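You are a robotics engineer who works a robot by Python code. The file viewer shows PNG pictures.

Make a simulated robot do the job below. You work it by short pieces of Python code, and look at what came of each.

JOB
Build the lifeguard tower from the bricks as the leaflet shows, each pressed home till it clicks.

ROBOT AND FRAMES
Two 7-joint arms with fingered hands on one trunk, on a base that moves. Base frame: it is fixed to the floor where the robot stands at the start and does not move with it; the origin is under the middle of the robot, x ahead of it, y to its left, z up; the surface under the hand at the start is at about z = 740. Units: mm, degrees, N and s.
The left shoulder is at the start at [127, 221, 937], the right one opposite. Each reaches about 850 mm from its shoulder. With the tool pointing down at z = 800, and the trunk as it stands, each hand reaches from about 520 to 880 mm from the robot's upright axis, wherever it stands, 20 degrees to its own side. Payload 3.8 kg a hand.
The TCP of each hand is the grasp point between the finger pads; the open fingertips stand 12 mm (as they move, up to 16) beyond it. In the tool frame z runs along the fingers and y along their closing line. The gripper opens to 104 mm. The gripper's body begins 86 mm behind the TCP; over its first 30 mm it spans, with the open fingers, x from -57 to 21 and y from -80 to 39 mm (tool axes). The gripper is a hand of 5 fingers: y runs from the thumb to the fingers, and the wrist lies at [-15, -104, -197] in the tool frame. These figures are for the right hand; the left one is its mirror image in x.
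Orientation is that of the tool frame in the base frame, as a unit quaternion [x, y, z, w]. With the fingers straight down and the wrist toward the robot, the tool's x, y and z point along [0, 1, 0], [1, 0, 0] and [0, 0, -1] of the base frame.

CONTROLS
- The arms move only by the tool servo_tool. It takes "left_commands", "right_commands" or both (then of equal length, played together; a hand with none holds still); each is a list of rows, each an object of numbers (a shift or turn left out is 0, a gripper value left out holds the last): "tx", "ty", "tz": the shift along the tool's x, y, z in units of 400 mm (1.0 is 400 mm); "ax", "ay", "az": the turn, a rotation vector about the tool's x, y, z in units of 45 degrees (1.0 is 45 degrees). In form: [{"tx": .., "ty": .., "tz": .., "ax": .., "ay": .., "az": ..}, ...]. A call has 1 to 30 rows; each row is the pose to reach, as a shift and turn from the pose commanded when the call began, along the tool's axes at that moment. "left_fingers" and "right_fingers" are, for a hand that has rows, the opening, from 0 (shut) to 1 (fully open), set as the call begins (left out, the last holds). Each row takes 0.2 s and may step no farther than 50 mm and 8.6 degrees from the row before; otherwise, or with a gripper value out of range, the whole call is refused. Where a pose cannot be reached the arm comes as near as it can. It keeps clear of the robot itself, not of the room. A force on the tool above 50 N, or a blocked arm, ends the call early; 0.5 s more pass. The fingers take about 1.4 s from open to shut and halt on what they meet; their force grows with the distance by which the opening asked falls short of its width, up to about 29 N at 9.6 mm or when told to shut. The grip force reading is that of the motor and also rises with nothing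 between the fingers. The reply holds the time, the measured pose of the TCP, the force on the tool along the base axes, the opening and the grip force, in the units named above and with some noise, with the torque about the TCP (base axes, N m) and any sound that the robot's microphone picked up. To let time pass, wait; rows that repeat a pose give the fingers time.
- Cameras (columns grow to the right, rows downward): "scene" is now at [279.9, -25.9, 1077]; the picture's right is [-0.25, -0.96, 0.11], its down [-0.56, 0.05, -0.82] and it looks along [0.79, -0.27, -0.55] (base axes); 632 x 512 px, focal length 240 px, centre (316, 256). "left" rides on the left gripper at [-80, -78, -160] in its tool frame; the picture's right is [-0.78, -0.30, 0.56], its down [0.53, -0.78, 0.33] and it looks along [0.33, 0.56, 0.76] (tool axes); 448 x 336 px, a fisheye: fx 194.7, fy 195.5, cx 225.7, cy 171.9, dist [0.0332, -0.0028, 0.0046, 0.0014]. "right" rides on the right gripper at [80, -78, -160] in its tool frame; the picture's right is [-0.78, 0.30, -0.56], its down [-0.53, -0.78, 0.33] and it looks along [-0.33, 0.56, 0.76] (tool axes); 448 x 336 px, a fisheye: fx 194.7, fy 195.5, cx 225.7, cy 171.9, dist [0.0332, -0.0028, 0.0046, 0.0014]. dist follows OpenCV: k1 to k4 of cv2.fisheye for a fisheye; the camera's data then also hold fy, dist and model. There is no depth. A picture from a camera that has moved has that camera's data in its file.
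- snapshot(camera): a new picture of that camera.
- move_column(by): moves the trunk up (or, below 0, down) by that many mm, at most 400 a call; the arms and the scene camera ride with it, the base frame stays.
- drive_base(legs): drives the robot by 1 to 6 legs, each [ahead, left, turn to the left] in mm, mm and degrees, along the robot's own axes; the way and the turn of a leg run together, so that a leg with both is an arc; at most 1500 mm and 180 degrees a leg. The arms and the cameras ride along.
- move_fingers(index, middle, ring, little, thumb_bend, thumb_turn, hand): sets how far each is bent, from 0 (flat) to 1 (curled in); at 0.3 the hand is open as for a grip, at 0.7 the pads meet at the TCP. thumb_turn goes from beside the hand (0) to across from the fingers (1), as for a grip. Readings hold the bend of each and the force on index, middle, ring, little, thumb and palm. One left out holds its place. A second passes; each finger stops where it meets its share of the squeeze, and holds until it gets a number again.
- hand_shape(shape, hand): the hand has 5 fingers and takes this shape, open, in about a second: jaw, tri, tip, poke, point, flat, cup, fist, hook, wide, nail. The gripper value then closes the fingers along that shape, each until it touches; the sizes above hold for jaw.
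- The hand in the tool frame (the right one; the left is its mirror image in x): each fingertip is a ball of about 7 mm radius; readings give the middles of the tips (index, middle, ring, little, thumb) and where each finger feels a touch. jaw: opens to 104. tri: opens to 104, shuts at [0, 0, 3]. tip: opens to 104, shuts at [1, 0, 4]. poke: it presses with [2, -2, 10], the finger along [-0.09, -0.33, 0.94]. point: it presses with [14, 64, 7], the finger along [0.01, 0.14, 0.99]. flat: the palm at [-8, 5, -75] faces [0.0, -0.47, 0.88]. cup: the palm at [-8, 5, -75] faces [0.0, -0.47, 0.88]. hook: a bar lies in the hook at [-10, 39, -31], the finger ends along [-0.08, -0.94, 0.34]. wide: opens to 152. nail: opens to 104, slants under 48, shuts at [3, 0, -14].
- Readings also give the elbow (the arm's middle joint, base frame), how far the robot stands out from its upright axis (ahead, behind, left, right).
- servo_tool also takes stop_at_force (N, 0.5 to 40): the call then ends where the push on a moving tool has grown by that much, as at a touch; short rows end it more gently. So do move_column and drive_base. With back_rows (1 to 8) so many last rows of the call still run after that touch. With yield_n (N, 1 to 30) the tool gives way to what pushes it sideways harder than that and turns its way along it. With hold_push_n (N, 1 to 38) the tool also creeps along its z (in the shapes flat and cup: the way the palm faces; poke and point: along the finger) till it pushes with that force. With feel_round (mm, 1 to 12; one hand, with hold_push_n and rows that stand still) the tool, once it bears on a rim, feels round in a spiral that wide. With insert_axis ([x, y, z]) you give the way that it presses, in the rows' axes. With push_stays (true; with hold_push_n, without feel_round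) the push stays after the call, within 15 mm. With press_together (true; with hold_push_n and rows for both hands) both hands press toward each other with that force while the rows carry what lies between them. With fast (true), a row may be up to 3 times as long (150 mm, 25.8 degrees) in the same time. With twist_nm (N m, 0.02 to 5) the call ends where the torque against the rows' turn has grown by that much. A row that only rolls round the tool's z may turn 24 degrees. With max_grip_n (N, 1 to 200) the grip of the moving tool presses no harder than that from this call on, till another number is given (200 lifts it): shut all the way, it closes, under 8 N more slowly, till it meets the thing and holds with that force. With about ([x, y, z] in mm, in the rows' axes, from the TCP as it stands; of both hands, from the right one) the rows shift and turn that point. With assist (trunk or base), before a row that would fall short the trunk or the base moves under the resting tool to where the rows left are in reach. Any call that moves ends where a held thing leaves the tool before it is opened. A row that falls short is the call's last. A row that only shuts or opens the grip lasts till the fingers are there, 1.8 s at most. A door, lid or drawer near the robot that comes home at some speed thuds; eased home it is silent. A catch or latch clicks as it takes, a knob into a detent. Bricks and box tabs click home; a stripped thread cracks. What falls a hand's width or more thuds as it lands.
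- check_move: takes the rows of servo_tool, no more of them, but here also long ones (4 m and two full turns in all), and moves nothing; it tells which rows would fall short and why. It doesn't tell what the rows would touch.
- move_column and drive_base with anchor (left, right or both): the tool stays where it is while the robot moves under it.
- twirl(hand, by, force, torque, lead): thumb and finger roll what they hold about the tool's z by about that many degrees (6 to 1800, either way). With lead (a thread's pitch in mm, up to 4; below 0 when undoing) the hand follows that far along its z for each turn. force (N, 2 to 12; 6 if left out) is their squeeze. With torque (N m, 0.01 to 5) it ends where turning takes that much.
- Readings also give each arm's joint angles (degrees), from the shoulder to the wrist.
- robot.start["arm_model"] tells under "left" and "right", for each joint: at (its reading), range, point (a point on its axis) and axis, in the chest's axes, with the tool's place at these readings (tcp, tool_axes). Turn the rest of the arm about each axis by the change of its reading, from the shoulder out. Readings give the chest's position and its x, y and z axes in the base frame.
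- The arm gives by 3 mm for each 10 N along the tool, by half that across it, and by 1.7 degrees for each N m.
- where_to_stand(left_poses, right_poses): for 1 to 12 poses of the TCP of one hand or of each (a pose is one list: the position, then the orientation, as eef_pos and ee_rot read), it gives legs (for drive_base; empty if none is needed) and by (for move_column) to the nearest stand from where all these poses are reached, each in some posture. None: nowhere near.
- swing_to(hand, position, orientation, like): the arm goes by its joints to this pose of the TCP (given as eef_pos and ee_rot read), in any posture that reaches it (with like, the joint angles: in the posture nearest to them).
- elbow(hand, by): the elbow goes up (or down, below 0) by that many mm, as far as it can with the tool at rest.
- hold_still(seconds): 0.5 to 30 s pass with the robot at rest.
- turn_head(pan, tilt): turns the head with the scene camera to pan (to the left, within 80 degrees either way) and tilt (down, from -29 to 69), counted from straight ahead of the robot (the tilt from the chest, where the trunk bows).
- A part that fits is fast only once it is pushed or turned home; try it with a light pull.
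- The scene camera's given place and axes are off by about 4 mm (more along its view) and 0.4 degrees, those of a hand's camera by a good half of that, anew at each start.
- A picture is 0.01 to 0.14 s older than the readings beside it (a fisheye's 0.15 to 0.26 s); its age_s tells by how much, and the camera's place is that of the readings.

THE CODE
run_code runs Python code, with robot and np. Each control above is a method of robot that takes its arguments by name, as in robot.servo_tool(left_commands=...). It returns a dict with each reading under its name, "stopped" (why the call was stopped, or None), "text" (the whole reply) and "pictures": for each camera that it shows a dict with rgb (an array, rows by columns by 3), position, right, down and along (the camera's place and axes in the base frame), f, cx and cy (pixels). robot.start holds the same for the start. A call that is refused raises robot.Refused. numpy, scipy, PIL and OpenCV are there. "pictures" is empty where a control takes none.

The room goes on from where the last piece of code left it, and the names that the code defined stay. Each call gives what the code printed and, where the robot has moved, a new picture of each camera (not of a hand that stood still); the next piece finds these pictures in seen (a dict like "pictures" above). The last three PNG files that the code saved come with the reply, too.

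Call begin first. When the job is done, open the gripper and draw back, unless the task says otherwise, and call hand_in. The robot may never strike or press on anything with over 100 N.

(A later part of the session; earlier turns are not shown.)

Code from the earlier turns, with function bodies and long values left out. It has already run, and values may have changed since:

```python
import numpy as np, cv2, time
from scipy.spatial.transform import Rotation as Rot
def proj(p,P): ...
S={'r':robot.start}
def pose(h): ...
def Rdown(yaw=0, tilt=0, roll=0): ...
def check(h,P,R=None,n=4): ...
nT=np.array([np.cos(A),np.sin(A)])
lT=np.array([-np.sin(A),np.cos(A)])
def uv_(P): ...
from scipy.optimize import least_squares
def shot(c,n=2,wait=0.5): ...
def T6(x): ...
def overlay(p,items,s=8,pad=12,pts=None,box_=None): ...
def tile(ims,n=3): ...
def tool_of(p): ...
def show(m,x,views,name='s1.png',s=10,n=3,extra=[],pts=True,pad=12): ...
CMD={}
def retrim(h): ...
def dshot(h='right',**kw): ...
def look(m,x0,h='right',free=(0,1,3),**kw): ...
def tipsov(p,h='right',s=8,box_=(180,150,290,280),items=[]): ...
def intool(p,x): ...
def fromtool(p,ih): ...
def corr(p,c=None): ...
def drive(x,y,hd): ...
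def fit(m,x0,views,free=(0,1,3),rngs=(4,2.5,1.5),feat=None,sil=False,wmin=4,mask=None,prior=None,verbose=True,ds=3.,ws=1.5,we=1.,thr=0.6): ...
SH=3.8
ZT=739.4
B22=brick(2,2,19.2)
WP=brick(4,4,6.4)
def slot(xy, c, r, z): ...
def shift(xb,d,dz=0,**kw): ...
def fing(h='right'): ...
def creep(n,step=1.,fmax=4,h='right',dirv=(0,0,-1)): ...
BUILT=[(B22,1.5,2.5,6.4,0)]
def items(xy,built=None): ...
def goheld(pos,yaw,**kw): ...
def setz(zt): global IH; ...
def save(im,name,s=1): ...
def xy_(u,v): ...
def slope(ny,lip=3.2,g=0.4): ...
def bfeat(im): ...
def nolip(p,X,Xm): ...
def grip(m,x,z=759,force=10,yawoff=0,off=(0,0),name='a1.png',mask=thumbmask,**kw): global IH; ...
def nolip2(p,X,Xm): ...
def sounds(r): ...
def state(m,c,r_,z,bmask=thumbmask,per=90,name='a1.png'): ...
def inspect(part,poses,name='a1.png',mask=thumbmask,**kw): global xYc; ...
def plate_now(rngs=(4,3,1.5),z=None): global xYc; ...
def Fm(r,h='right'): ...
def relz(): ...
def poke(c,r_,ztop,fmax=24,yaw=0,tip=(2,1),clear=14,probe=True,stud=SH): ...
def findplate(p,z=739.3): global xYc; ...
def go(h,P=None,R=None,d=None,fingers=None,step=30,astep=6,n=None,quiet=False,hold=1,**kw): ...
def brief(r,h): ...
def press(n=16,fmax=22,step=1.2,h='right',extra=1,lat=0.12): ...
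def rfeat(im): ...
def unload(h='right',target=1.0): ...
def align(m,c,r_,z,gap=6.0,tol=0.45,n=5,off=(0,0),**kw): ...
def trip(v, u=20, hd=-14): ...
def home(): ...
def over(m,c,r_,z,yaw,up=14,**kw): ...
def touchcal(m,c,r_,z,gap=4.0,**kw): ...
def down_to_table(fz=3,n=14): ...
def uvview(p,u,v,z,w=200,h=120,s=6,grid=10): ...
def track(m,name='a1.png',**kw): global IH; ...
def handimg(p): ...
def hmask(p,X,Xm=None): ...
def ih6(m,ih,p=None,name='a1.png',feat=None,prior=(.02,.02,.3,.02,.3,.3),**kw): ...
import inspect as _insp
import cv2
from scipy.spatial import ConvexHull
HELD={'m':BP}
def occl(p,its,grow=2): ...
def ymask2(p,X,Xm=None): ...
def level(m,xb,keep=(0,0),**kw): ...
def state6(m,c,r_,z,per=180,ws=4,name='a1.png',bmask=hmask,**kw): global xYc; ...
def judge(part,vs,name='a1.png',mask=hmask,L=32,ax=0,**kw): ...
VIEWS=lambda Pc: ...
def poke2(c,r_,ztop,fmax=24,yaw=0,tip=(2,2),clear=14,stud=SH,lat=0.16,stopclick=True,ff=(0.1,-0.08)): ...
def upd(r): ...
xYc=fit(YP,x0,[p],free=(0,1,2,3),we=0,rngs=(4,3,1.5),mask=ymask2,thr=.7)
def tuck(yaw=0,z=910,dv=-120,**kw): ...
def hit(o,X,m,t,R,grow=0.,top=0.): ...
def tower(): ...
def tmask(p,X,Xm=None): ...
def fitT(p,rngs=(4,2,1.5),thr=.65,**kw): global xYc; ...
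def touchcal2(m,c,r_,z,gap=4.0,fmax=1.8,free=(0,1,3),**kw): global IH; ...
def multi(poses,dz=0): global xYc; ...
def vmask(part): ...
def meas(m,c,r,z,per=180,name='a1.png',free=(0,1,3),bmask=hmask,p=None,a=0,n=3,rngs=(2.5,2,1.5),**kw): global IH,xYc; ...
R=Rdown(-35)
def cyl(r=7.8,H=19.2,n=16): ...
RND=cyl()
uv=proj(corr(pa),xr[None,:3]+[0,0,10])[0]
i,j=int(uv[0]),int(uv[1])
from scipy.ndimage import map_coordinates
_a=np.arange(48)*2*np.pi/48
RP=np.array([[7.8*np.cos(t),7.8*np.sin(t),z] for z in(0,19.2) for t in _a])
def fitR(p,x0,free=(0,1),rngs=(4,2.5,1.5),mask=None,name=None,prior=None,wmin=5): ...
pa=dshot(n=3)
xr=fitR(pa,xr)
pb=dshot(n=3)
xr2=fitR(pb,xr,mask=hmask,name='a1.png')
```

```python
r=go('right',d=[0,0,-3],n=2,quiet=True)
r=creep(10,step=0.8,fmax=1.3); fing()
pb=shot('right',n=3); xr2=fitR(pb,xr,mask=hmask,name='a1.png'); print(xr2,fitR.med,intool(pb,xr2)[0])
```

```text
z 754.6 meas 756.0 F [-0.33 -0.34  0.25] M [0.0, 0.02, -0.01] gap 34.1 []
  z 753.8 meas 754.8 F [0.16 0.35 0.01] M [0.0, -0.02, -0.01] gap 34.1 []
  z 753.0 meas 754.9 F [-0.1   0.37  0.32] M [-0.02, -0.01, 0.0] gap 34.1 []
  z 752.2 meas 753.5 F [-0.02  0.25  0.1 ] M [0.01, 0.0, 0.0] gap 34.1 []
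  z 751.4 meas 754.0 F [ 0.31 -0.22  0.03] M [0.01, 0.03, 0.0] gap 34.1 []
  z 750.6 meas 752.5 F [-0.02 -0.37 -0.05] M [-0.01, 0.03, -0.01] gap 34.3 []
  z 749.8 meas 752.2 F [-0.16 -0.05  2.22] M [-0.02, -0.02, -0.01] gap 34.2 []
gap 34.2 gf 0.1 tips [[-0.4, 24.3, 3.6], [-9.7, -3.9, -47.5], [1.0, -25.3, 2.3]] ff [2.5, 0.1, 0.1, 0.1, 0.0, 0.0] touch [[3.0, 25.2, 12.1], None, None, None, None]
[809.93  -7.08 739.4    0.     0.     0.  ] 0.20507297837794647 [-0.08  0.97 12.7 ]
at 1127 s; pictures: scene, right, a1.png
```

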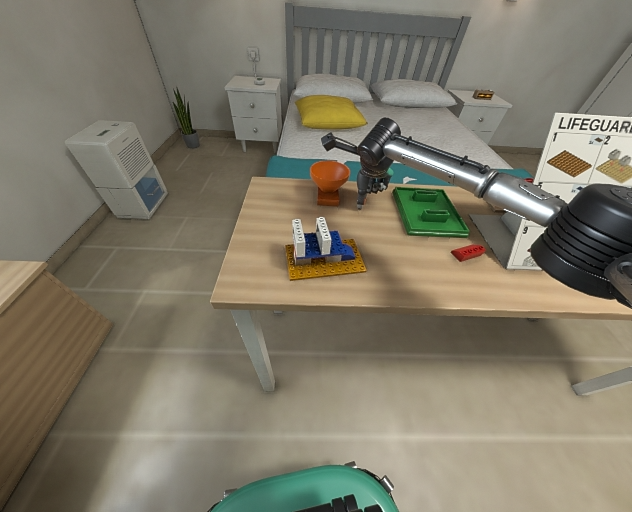

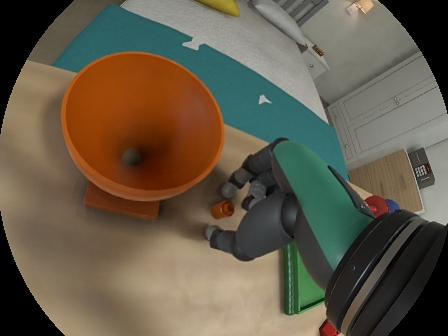

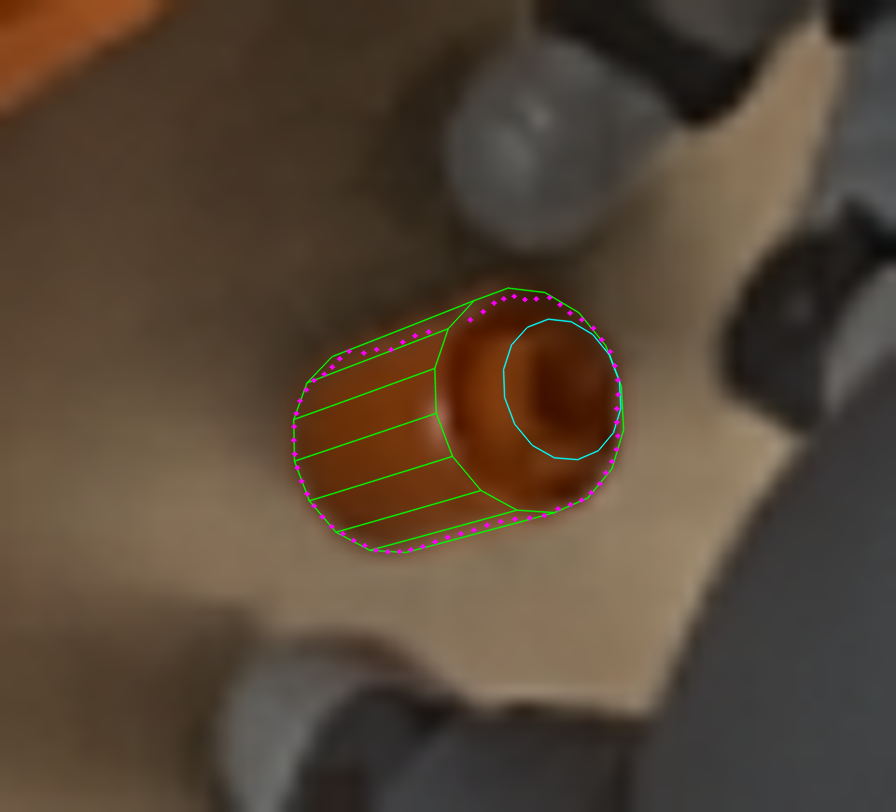

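```python
P0,_=CMD['right']; dxy=(R@[-0.3,1.0,0])[:2]
go('right',np.r_[P0[:2]+dxy,759.0],n=3,quiet=True); go('right',np.r_[P0[:2]+dxy,756.5],n=3,quiet=True,hold=2)
pb=shot('right',n=3); x0=np.array(xr); x0[2]=tool_of(pb)[0][2]-18.5; xr2=fitR(pb,x0,mask=hmask); print(intool(pb,xr2)[0], pose('right')[0])
r=go('right',fingers=0.0,max_grip_n=7,hold=6,quiet=True); fing()
r=go('right',d=[0,0,15],step=5,quiet=True); fing()
pc=shot('right',n=4); IH=(np.array([0,0,18.5]),np.diag([-1,1,-1.])); 
def rmask(p,X,Xm=None):
    raw=p.get('raw',p) if p.get('corrected') else p; Pt,Rt=tool_of(raw); tp=raw['right_tips']; uv=proj(p,X)
    c=proj(p,Pt+Rt@tp[4])[0]; return hmask(p,X)&(np.linalg.norm(uv-c,axis=1)>9.5)
x=fitR(pc,fromtool(pc,IH),mask=rmask,name='a1.png',rngs=(2.5,1.5,1.2)); print(intool(pc,x)[0],len(fitR.pts),fitR.med)
```

```text
[-0.24  0.62 18.5 ] [810.6  -5.7 758.2]
gap 10.9 gf 6.8 tips [[1.4, 10.2, 3.6], [-9.0, -2.0, -57.8], [0.2, -15.6, 3.1]] ff [6.4, 0.0, 0.0, 0.1, 6.3, 0.1] touch [[1.1, 6.0, 3.6], None, None, None, [0.3, -11.1, 2.7]]
gap 10.5 gf 7.4 tips [[1.4, 10.2, 3.6], [-9.0, -2.0, -57.8], [0.2, -15.6, 3.1]] ff [6.3, 0.0, 0.0, 0.0, 6.2, 0.1] touch [[0.8, 5.6, 4.6], None, None, None, [0.0, -10.2, 2.9]]
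[ 0.58 -1.64 18.5 ] 42 0.1477512298405766
at 1134 s; pictures: scene, right, a1.png
```

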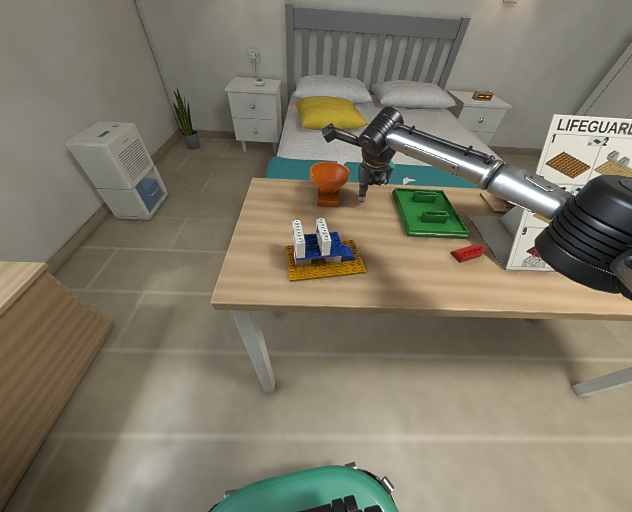

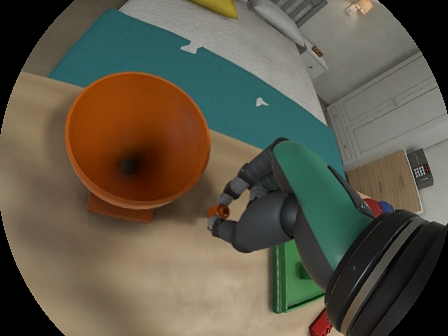

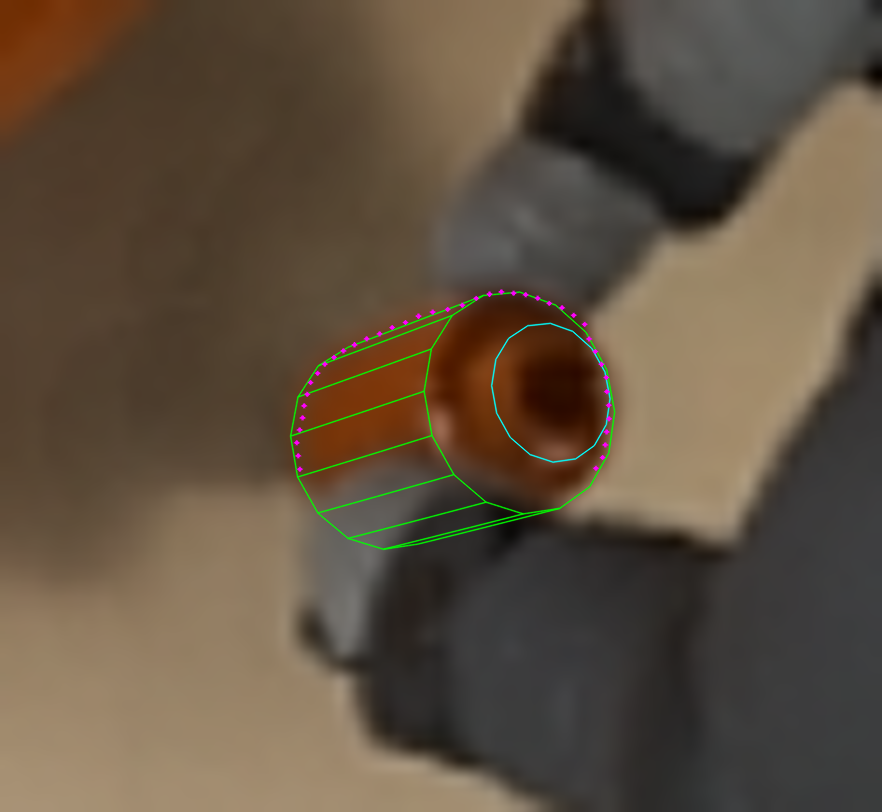

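```python
RP=np.array([[7.55*np.cos(t),7.55*np.sin(t),z] for z in(0.2,19.0) for t in _a])
x=fitR(pc,fromtool(pc,IH),mask=rmask,rngs=(1.5,1.2)); IH=intool(pc,x); print(IH[0],fitR.med)
x5=fitR(pc,x,free=(0,1,4,5),mask=rmask,rngs=(1.5,1.2)); print(x5,intool(pc,x5)[0])
HELD['m']=RND
r=go('right',d=[0,0,40],step=10,quiet=True); r=go('right',[790,-20,875],step=20,quiet=True)
tg=slot(xYc,6,1,51.2); print(tg)
r=goheld([tg[0],tg[1]-10,ZT+51.2+65],tg[3],step=20,astep=5); r=goheld([tg[0],tg[1]-2,ZT+51.2+30],tg[3],step=10); print(retrim('right')); fing()
def measR(m,c,r,z,name='a1.png',p=None,free=(0,1),**kw):
    global IH
    p=shot('right',n=4) if p is None else p; ns=fitT(p); imY=overlay(p,items(xYc)[-3:],s=5,pts=fit.D[0][2])
    tg=slot(xYc,c,r,z); xb=fitR(p,fromtool(p,IH),free=free,mask=rmask,rngs=(1.5,1.2)); IH=intool(p,xb)
    print('  tower',xYc[:4],ns,'gap %.1f'%(xb[2]-tg[2]),'off',tg[:2]-xb[:2],len(fitR.pts),'tilt',xb[4:],'ih',IH[0])
    save(tile([overlay(p,[(m,*T6(xb))],s=12,pad=22,pts=fitR.pts),imY],2),name)
    return p,xb,np.r_[tg[:3]-xb[:3],0]
p,xb,d=measR(RND,6,1,51.2)
```

```text
[ 0.59 -1.32 18.5 ] 0.026557032104876387
[ 810.07   -4.29  753.63 -124.92    1.22   -1.21] [ 0.37 -1.02 18.5 ]
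[608.54 130.62 790.13 -93.82]
t=1139.3 right P [607.2 118.  874.5] yaw -4.1 z [ 0. -0. -1.] F [0.6, -0.8, -0.5] gap 9.5 gf 7.1 | stop: None []
t=1140.8 right P [611.2 127.6 839.8] yaw -3.7 z [-0. -0. -1.] F [0.0, 0.1, 0.1] gap 9.6 gf 7.0 | stop: None []
[-0.09  0.27  0.73]
gap 9.6 gf 7.0 tips [[0.8, 10.9, 4.0], [-9.0, -2.0, -57.8], [-1.0, -13.8, 2.6]] ff [6.7, 0.1, 0.0, 0.0, 6.8, 0.1] touch [[0.0, 6.3, 3.8], None, None, None, [-1.7, -8.4, 4.2]]
  tower [634.39 151.54 739.07 -93.76] 23 gap 29.9 off [-0.08  2.29] 42 tilt [ 0.06 -0.06] ih [-0.89 -0.91 18.5 ]
at 1141 s; pictures: scene, right, a1.png
```

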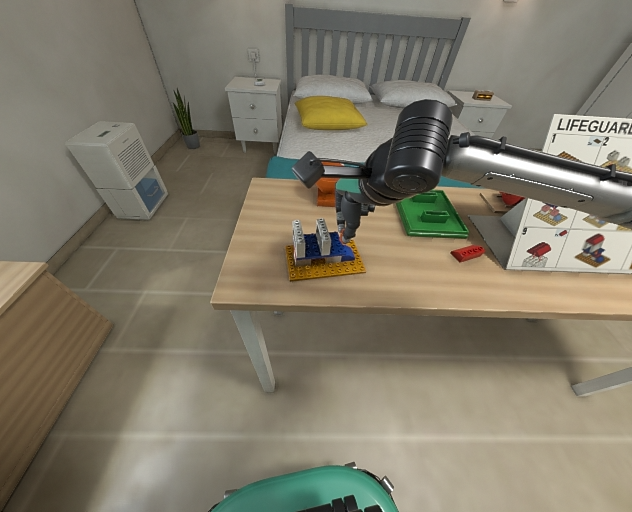

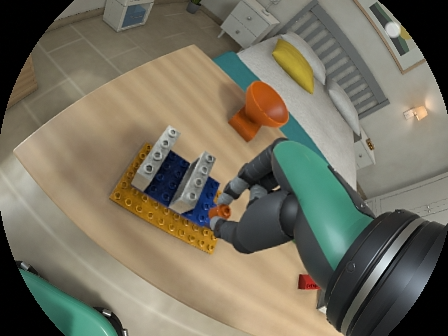

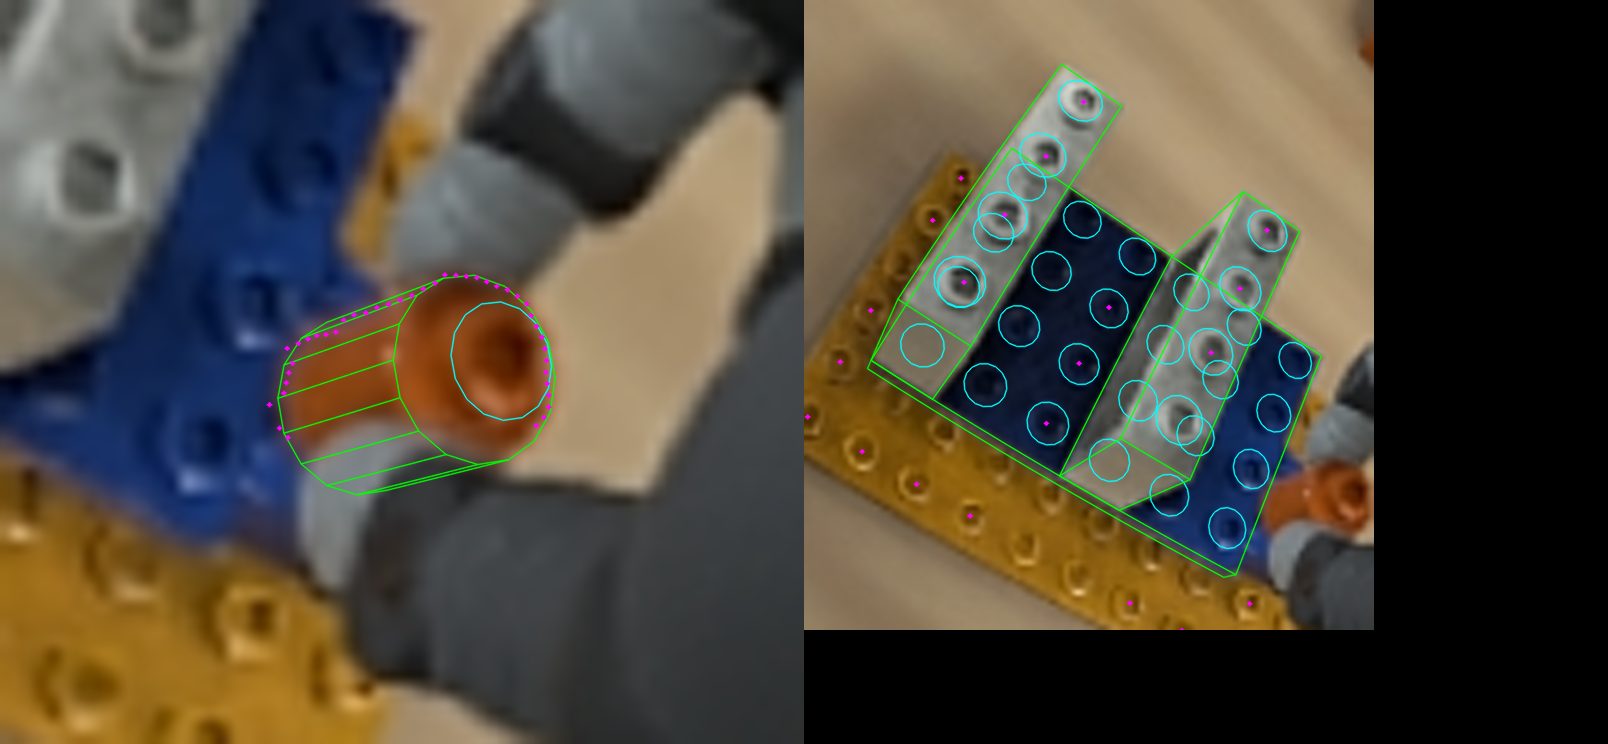

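```python
measure=measR
shift(xb,d,dz=d[2]+12,step=6,quiet=True)
p,xb,d=align(RND,6,1,51.2,gap=6.5,tol=0.5,n=6)
go('right',d=[d[0]*.7,d[1]*.7,-1],n=2,quiet=True)
r=creep(9,step=0.7,fmax=2.2); fing()
p,xb,d=measR(RND,6,1,51.2)
```

```text
tower [634.91 151.41 740.33 -93.84] 28 gap 13.8 off [0.53 0.17] 41 tilt [0.03 0.01] ih [-0.77 -0.7  18.5 ]
  tower [634.93 150.91 739.59 -93.88] 23 gap 6.6 off [ 0.09 -0.95] 37 tilt [ 0.03 -0.02] ih [-0.73 -1.   18.5 ]
  tower [634.61 151.67 739.92 -93.87] 27 gap 5.5 off [-0.55  0.42] 37 tilt [ 0.02 -0.03] ih [-0.94 -0.89 18.5 ]
  tower [635.07 152.28 740.43 -93.89] 25 gap 6.1 off [0.47 0.04] 38 tilt [ 0.04 -0.04] ih [-1.04 -1.02 18.5 ]
  z 813.9 meas 815.0 F [0.2  0.08 0.16] M [-0.03, -0.01, -0.01] gap 10.3 []
  z 813.2 meas 812.9 F [ 0.09 -0.19 -0.59] M [0.01, 0.0, -0.04] gap 10.3 []
  z 812.5 meas 812.4 F [ 0.12 -0.23 -0.04] M [-0.01, 0.0, -0.02] gap 10.3 []
  z 811.8 meas 813.7 F [0.16 0.64 0.36] M [0.03, 0.01, -0.01] gap 10.3 []
  z 811.1 meas 812.9 F [ 0.53 -0.05  0.81] M [-0.02, 0.05, 0.01] gap 10.3 []
  z 810.4 meas 812.3 F [0.27 0.19 0.77] M [0.01, 0.0, 0.0] gap 10.3 []
  z 809.7 meas 811.3 F [-0.17  0.43  2.95] M [0.01, -0.01, 0.01] gap 10.5 []
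gap 10.5 gf 7.2 tips [[0.8, 10.9, 4.0], [-9.0, -2.0, -57.8], [-0.3, -13.9, 3.0]] ff [6.8, 0.1, 0.0, 0.1, 7.4, 0.0] touch [[-0.8, 5.9, 4.7], None, None, None, [-0.5, -9.2, 3.4]]
  tower [635.01 150.3  739.08 -94.17] 23 gap 2.6 off [-0.28  1.2 ] 38 tilt [ 0.06 -0.  ] ih [-2.23 -0.71 18.5 ]
at 1156 s; pictures: scene, right, a1.png
```

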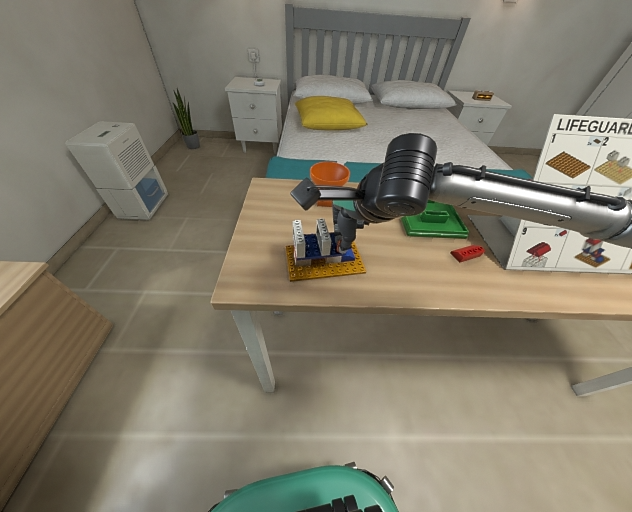

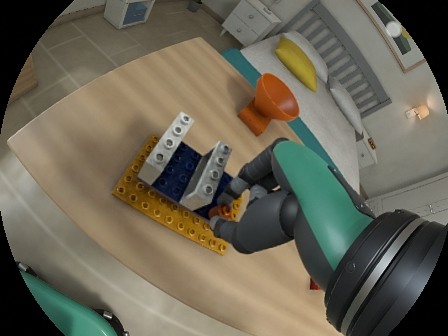

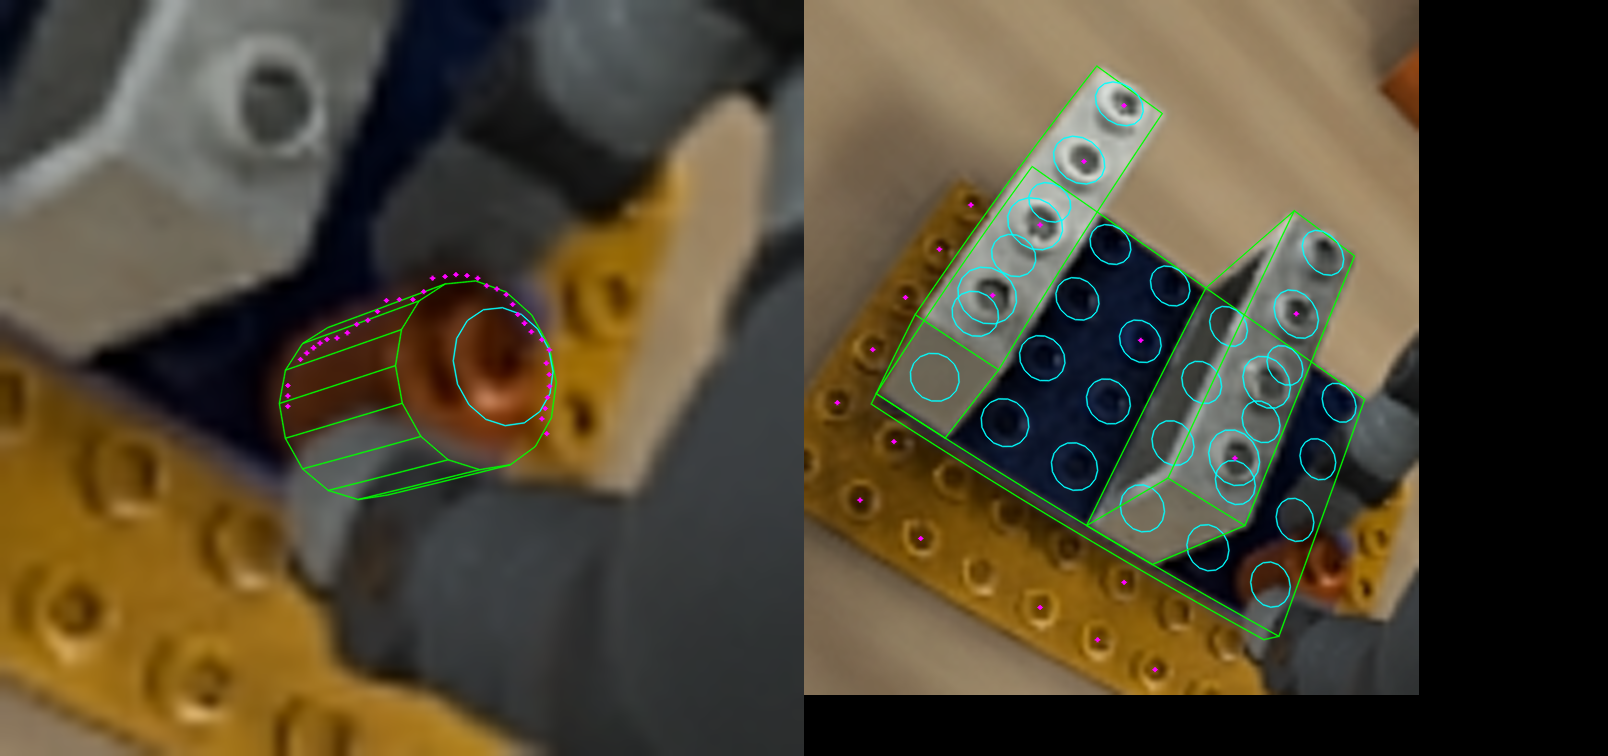

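```python
r=go('right',fingers=0.0,max_grip_n=9,hold=2,quiet=True)
c=press(n=10,fmax=8,step=0.8); fing()
p,xb,d=measR(RND,6,1,51.2)
```

```text
z 808.9 meas 810.9 F [ 0.66 -0.33  2.89] M [-0.02, 0.0, -0.01] gap 10.9 []
  z 808.1 meas 811.7 F [-0.2  -0.48  2.95] M [0.02, 0.0, 0.0] gap 10.9 []
  z 807.3 meas 808.8 F [-0.71  0.03  3.37] M [-0.01, 0.03, 0.0] gap 10.9 []
  z 806.5 meas 808.3 F [-0.93 -0.41  3.98] M [-0.02, 0.01, 0.0] gap 11.1 []
  z 805.7 meas 808.5 F [-1.23 -0.83  6.18] M [-0.02, 0.01, 0.02] gap 11.2 []
  z 804.9 meas 808.1 F [-1.8  -1.19  7.45] M [0.02, 0.0, -0.01] gap 11.3 []
  z 804.1 meas 808.0 F [-1.86 -0.92  7.78] M [-0.02, 0.04, 0.0] gap 11.3 []
  z 803.3 meas 808.6 F [-1.77 -1.34  9.38] M [0.0, 0.04, 0.05] gap 11.5 []
gap 11.5 gf 8.8 tips [[0.8, 10.6, 3.2], [-7.3, -1.7, -59.1], [0.7, -15.3, 1.9]] ff [7.9, 0.0, 0.1, 0.0, 10.0, 0.0] touch [[-0.2, 6.5, 3.7], None, None, None, [0.6, -10.1, 2.6]]
  tower [635.09 151.84 738.74 -93.96] 23 gap -1.2 off [-1.27  2.21] 37 tilt [ 0.41 -0.05] ih [-3.42  0.19 18.51]
at 1163 s; pictures: scene, right, a1.png
```

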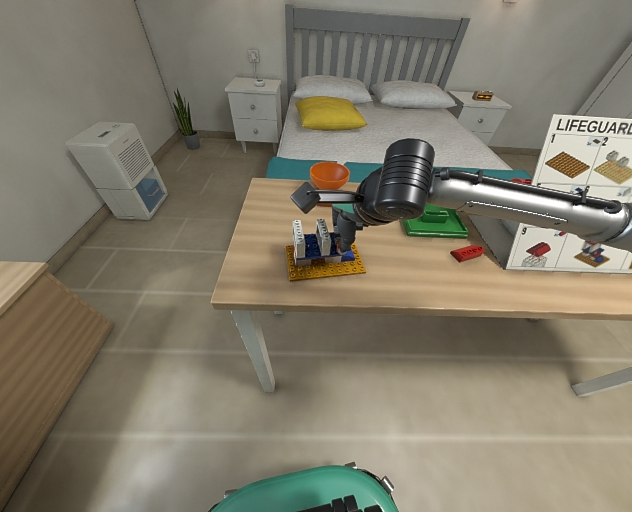

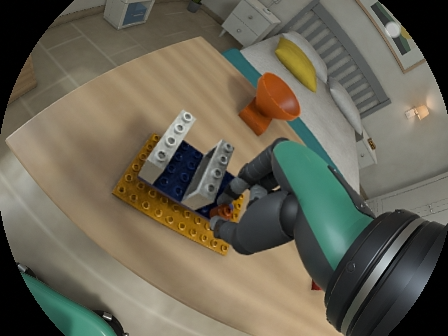

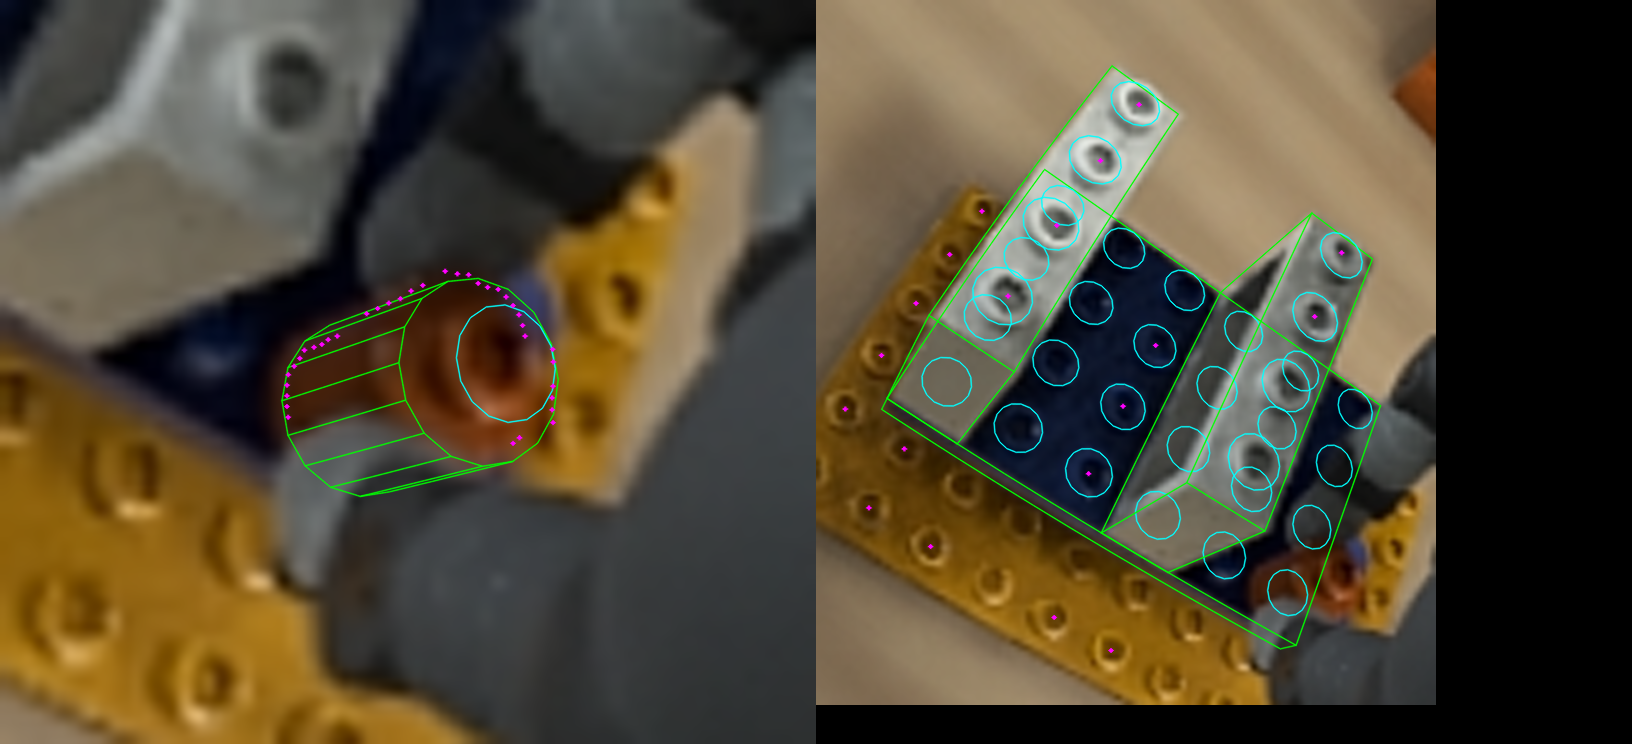

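```python
unload(target=0.3)
r=go('right',fingers=0.22,max_grip_n=7,hold=4,quiet=True); r=go('right',fingers=0.3,hold=3,quiet=True); fing()
r=go('right',d=[0,-1,12],step=5,quiet=True); r=go('right',d=[0,-2,40],step=10,quiet=True); HELD['m']=None
partR=(RND,6,1,51.2,0)
Pc=slot(xYc,6,1,70)[:3]; r=go('right',fingers=0.6,quiet=True,hold=2)
vs=multi([(Pc+[40,-70,48],Rdown(0)),(Pc+[-30,-90,40],Rdown(0)),(Pc+[70,-140,48],Rdown(0))])
tg=slot(xYc,6,1,51.2); ims=[]
for v in vs:
    x=fitR(v,tg,rngs=(2,1.5)); print(x[:3]-tg[:3],fitR.med); ims.append(overlay(v,[(RND,*T6(tg))],s=12,pad=16))
save(tile(ims,3),'a1.png')
```

```text
>> 1163.2 ['heard: click']
unloaded [-0.01 -0.08 -0.55] []
gap 29.9 gf 0.1 tips [[0.0, 22.7, 4.1], [-8.9, -3.8, -47.5], [0.6, -23.1, 3.2]] ff [0.1, 0.1, 0.1, 0.0, 0.0, 0.0] touch None
  tower [634.66 151.13 740.34 -94.43] 35
  tower [636.15 151.23 739.9  -94.58] 31
  tower [632.75 149.18 739.9  -94.48] 38
[ 1.51 -0.92  0.  ] 0.39954752112578223
[ 0.9  -0.91  0.  ] 0.1486999124845754
[-0.94  0.31  0.  ] -0.07434418448220215
at 1177 s; pictures: scene, right, a1.png
```

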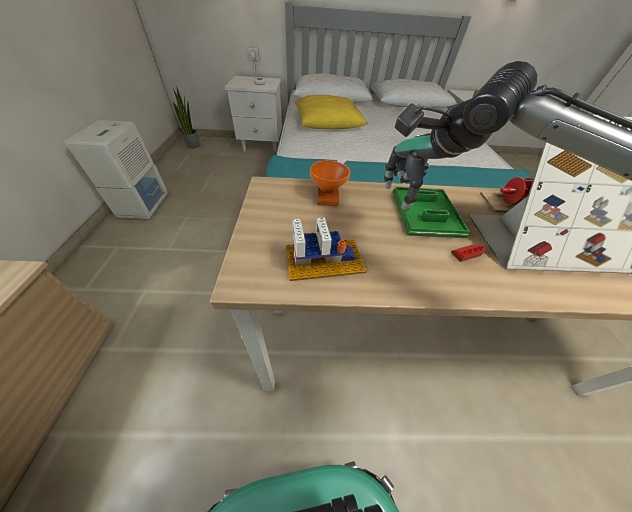

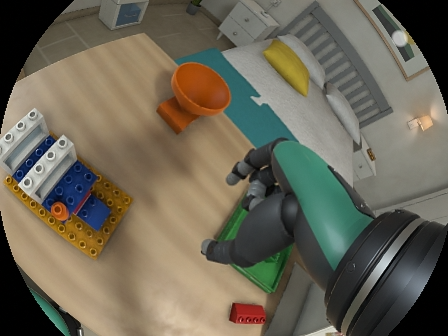

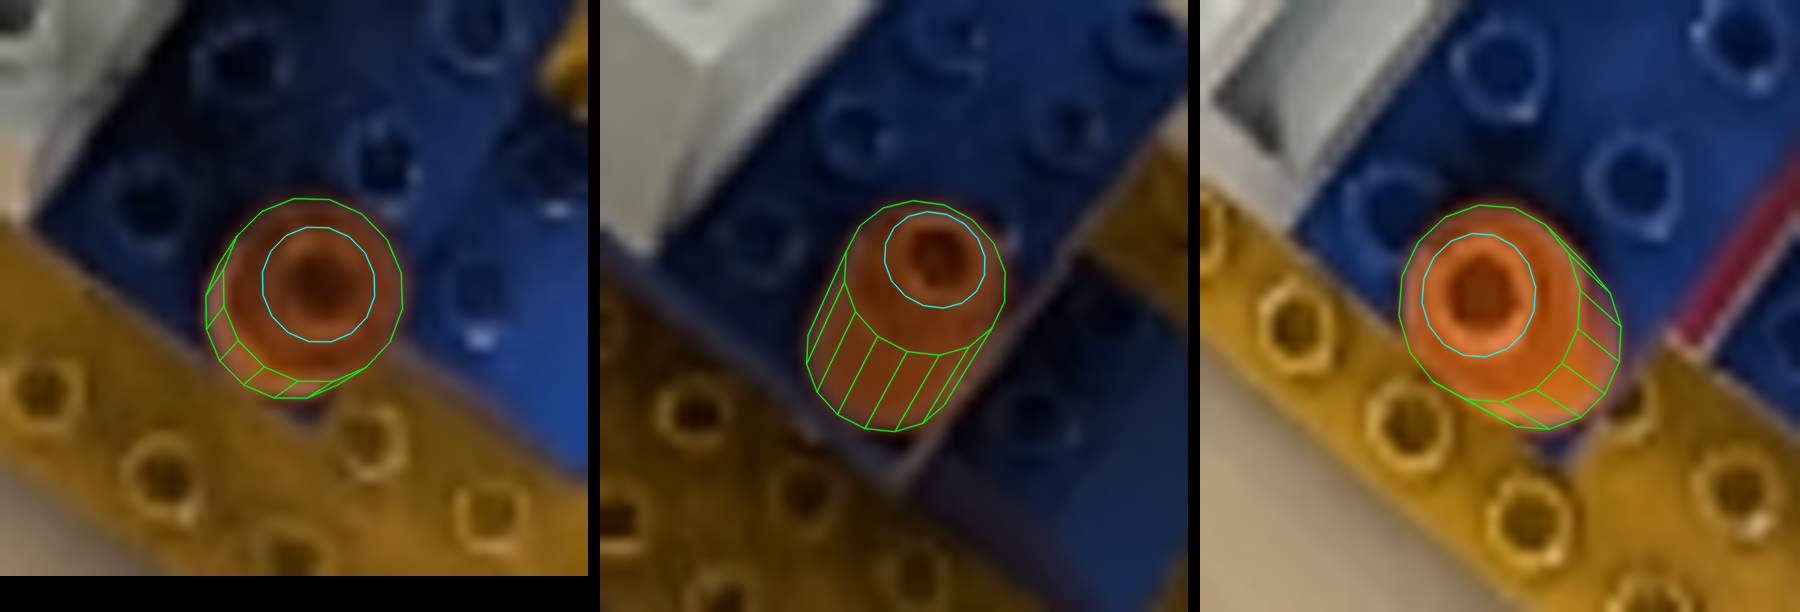

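```python
BUILT.append(partR); measure=meas
r=tuck(); r=trip(-570); r=drive(*xy_(60,-540),-14)
xp=np.array([440,-729,ZT,27,0,0.]); R=Rdown(-18)
print(check('right',[440,-729,800],R).split('\n')[0]); print(check('right',np.r_[xy_(471,-640),755],Rdown(31)).split('\n')[0]); print(check('right',np.r_[xy_(455,-640),747],Rdown(76)).split('\n')[0])
r=go('right',np.r_[xy_(580,-630),860],R,fingers=0.5); r=go('right',np.r_[xy_(595,-625),800],R,step=15); print(retrim('right'))
pa=dshot(n=3); xp=fit(WP,xp,[pa],mask=hmask,thr=.5,rngs=(6,4,2,1.5)); print(uv_(xp)); show(WP,xp,[pa],'a1.png',s=8,pad=20,n=1)
```

```text
t=1180.4 right P [555.5 149.6 909.2] yaw -5.1 z [ 0. -0. -1.] F [-0.2, 0.5, 0.6] gap 61.5 gf 0.1 | stop: None []
drive None [101.4, 308.9, -14.0] ['stops so far: 1']
drive None [-130.3, -579.7, -14.9] ['stops so far: 1']
drive None [-74.8, -540.3, -13.7] ['stops so far: 1']
every row is in reach
every row is in reach
every row is in reach
t=1190.5 right P [ 409.2 -752.   858.9] yaw -18.1 z [ 0.  0. -1.] F [0.2, -0.5, 0.7] gap 51.1 gf 0.1 | stop: None []
t=1191.8 right P [ 426.5 -749.8  800.7] yaw -18.1 z [ 0.  0. -1.] F [-0.1, 0.5, 1.0] gap 51.5 gf 0.0 | stop: None []
[-0.2   0.04 -0.1 ]
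fit [ 440.55 -731.29  739.4    27.67    0.      0.  ] edges 81 studs 13 med 0.15
[ 604.38 -602.99]
at 1192 s; pictures: scene, right, left, a1.png
```

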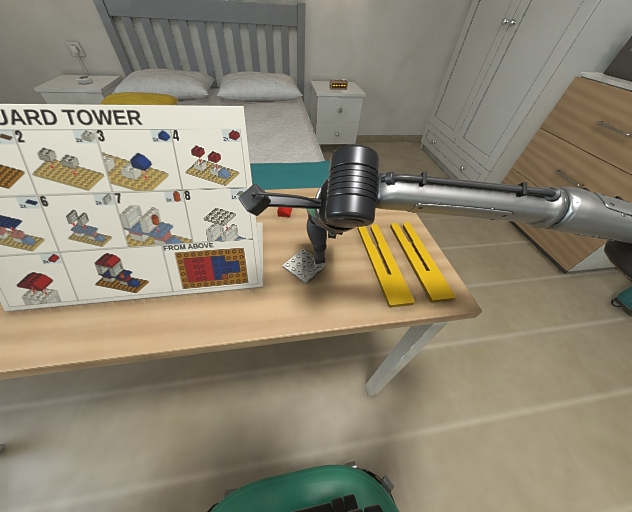

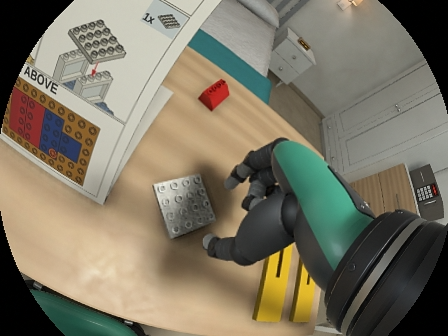

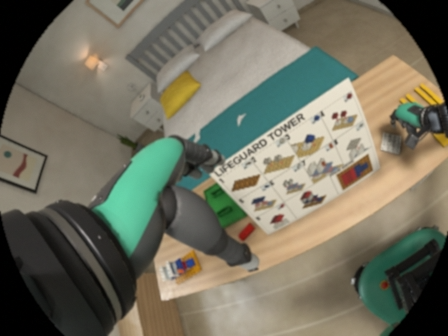

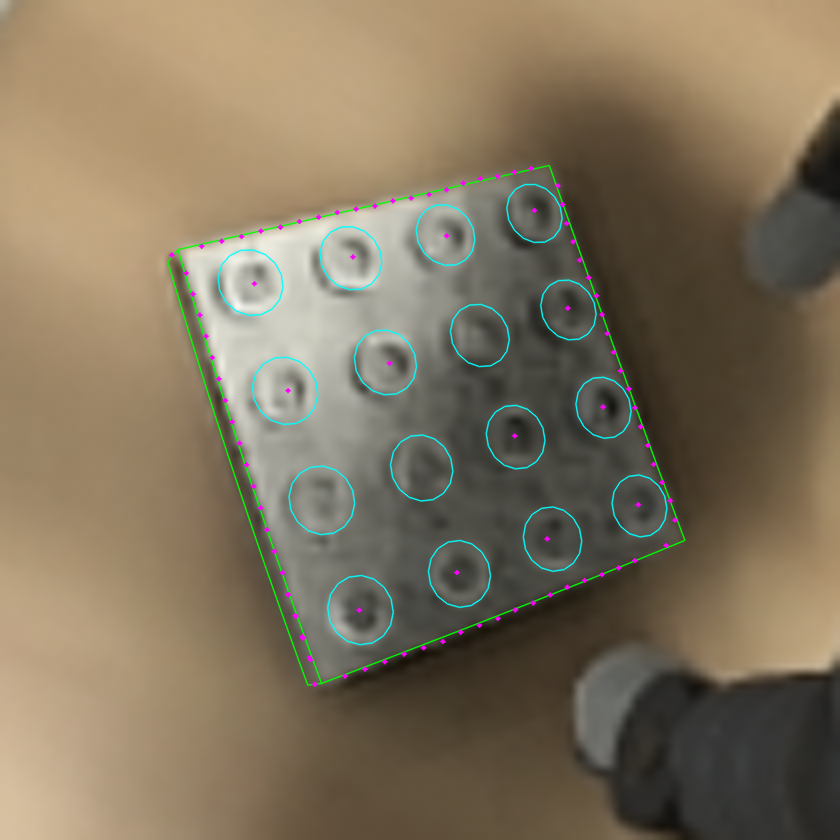

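```python
R=Rdown(xp[3]-45)
r=go('right',np.r_[xp[:2],785],R,fingers=0.3,step=10,hold=3,quiet=True)
pa,xp=look(WP,xp,mask=hmask,thr=.5,rngs=(3,2,1.5)); R=Rdown(xp[3]-45)
r=go('right',np.r_[xp[:2],765],R,step=6,quiet=True)
r=creep(12,step=0.9,fmax=2.5); fing()
pb=shot('right',n=3); xp=fit(WP,xp,[pb],mask=rmask,thr=.5,rngs=(2,1.5)); IH=intool(pb,xp); print(IH[0]); save(tipsov(pb,items=[(WP,*T6(xp))],box_=(160,150,290,270),s=7),'a1.png')
```

```text
fit [ 441.45 -732.35  739.4    27.96    0.      0.  ] edges 64 studs 10 med 0.13
  z 764.1 meas 764.0 F [ 0.25 -0.37  0.02] M [-0.02, -0.02, 0.01] gap 29.8 []
  z 763.2 meas 761.8 F [-0.14 -0.19 -0.11] M [0.01, 0.02, 0.01] gap 29.8 []
  z 762.3 meas 760.9 F [-0.21 -0.07  0.07] M [0.02, 0.01, 0.01] gap 29.8 []
  z 761.4 meas 760.9 F [ 0.11  0.2  -0.3 ] M [-0.01, 0.01, 0.0] gap 29.8 []
  z 760.5 meas 760.6 F [ 0.04 -0.03  0.4 ] M [0.0, -0.04, 0.03] gap 29.8 []
  z 759.6 meas 759.4 F [-0.21 -0.21  0.21] M [-0.01, 0.02, 0.04] gap 29.8 []
  z 758.7 meas 758.0 F [ 0.18 -0.26  0.94] M [0.0, 0.03, 0.03] gap 32.5 []
  z 757.8 meas 758.8 F [0.16 0.36 1.36] M [-0.02, -0.05, -0.02] gap 29.2 []
  z 756.9 meas 757.7 F [ 0.38 -0.09  2.33] M [-0.02, 0.08, -0.02] gap 33.8 []
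  z 756.0 meas 757.5 F [-1.17 -0.02  4.52] M [-0.01, 0.09, 0.01] gap 27.9 []
gap 27.9 gf 1.4 tips [[0.1, 19.4, 3.0], [-9.3, -4.1, -52.4], [0.1, -19.2, 3.0]] ff [1.0, 0.0, 0.0, 0.0, 5.4, 0.0] touch [[1.4, 19.0, 8.6], None, None, None, [2.5, -19.2, 8.9]]
fit [ 441.73 -731.74  739.4    27.85    0.      0.  ] edges 50 studs 3 med 0.12
[ 0.02  0.21 18.46]
at 1203 s; pictures: scene, right, a1.png
```

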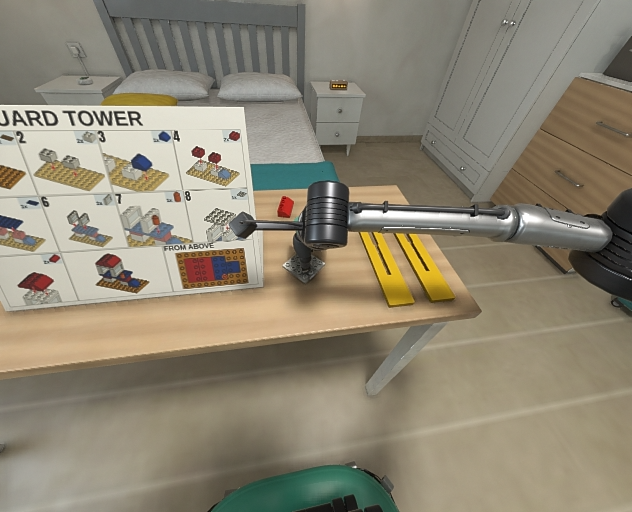

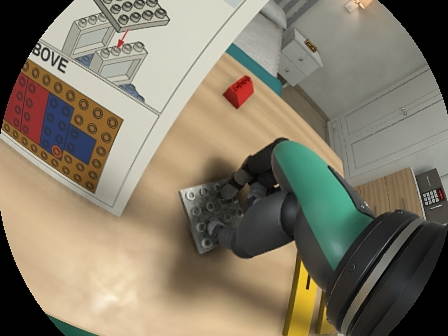

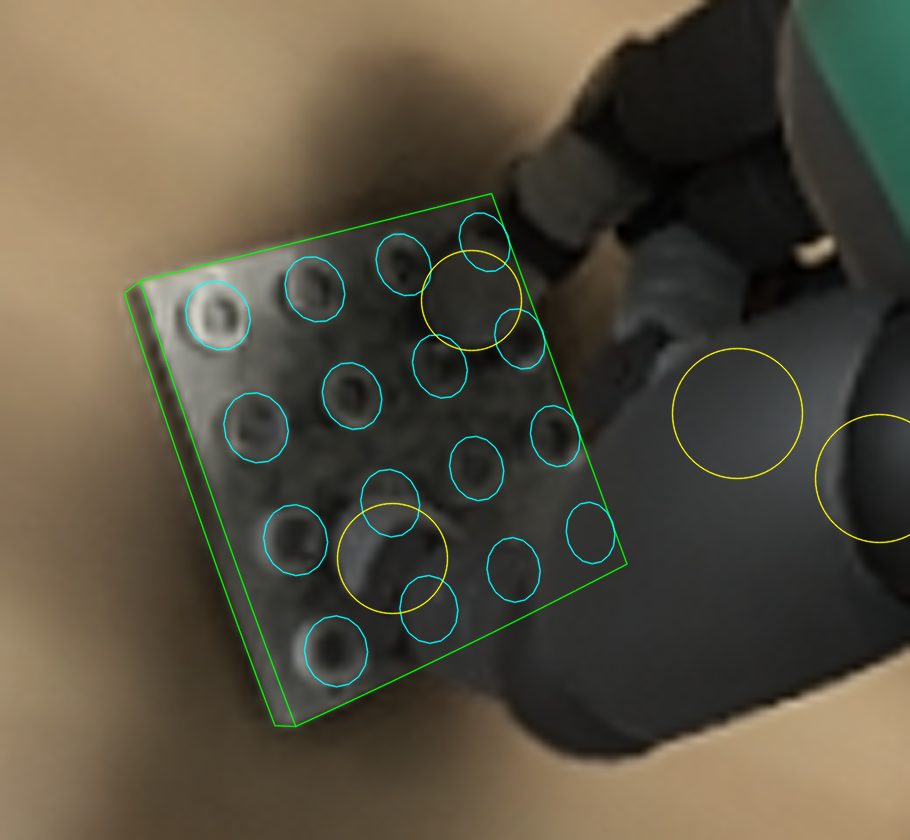

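```python
def tiltx(R,a): return R@Rot.from_euler('x',a,degrees=True).as_matrix()
# +a about tool x takes +y (the index) toward +z (down)
P,R=CMD['right']; r=go('right',P+[0,0,0.5],tiltx(R,2),n=2,quiet=True,hold=2); fing(); print(Fm(r))
def trk(m=WP,name='a1.png',free=(0,1,3),z=ZT):
    global IH
    pb=shot('right',n=2); x0=fromtool(pb,IH); x0[2]=z; x0[4:]=0
    x=fit(m,x0,[pb],free=free,mask=rmask,thr=.5,rngs=(4,2.5,1.5),verbose=False); IH=intool(pb,x)
    print('  plate uv',uv_(x),'yaw %.1f'%x[3],'ih',IH[0],'F',Fm(S['r']),S['r']['right_finger forces'],'gap',S['r']['right_finger_gap'])
    save(tipsov(pb,items=[(m,*T6(x))],box_=(150,140,300,290),s=6),name); return pb,x
r=go('right',d=np.r_[-15*nT-5*lT,0],step=3,quiet=True,hold=2); pb,xp=trk()
r=go('right',d=np.r_[-40*nT-20*lT,0],step=4,quiet=True,hold=2); pb,xp=trk()
```

```text
gap 31.1 gf 0.6 tips [[1.2, 20.8, 3.1], [-8.7, -4.4, -49.6], [-0.7, -21.0, 2.9]] ff [3.3, 0.0, 0.1, 0.1, 0.6, 0.1] touch [[3.9, 22.7, 10.8], None, None, None, [0.4, -17.8, 9.4]]
[-0.26  1.2   3.79]
  plate uv [ 595.34 -607.66] yaw 28.0 ih [ 0.01  3.02 19.9 ] F [ 1.45 -0.44  4.86] [5.3, 0.0, 0.0, 0.1, 2.1, 0.0] gap 30.5
  plate uv [ 553.31 -626.14] yaw 28.3 ih [ 0.98  1.98 19.04] F [ 2.04 -0.04  6.94] [6.4, 0.0, 0.0, 0.0, 2.1, 0.1] gap 30.6
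at 1211 s; pictures: scene, right, a1.png
```

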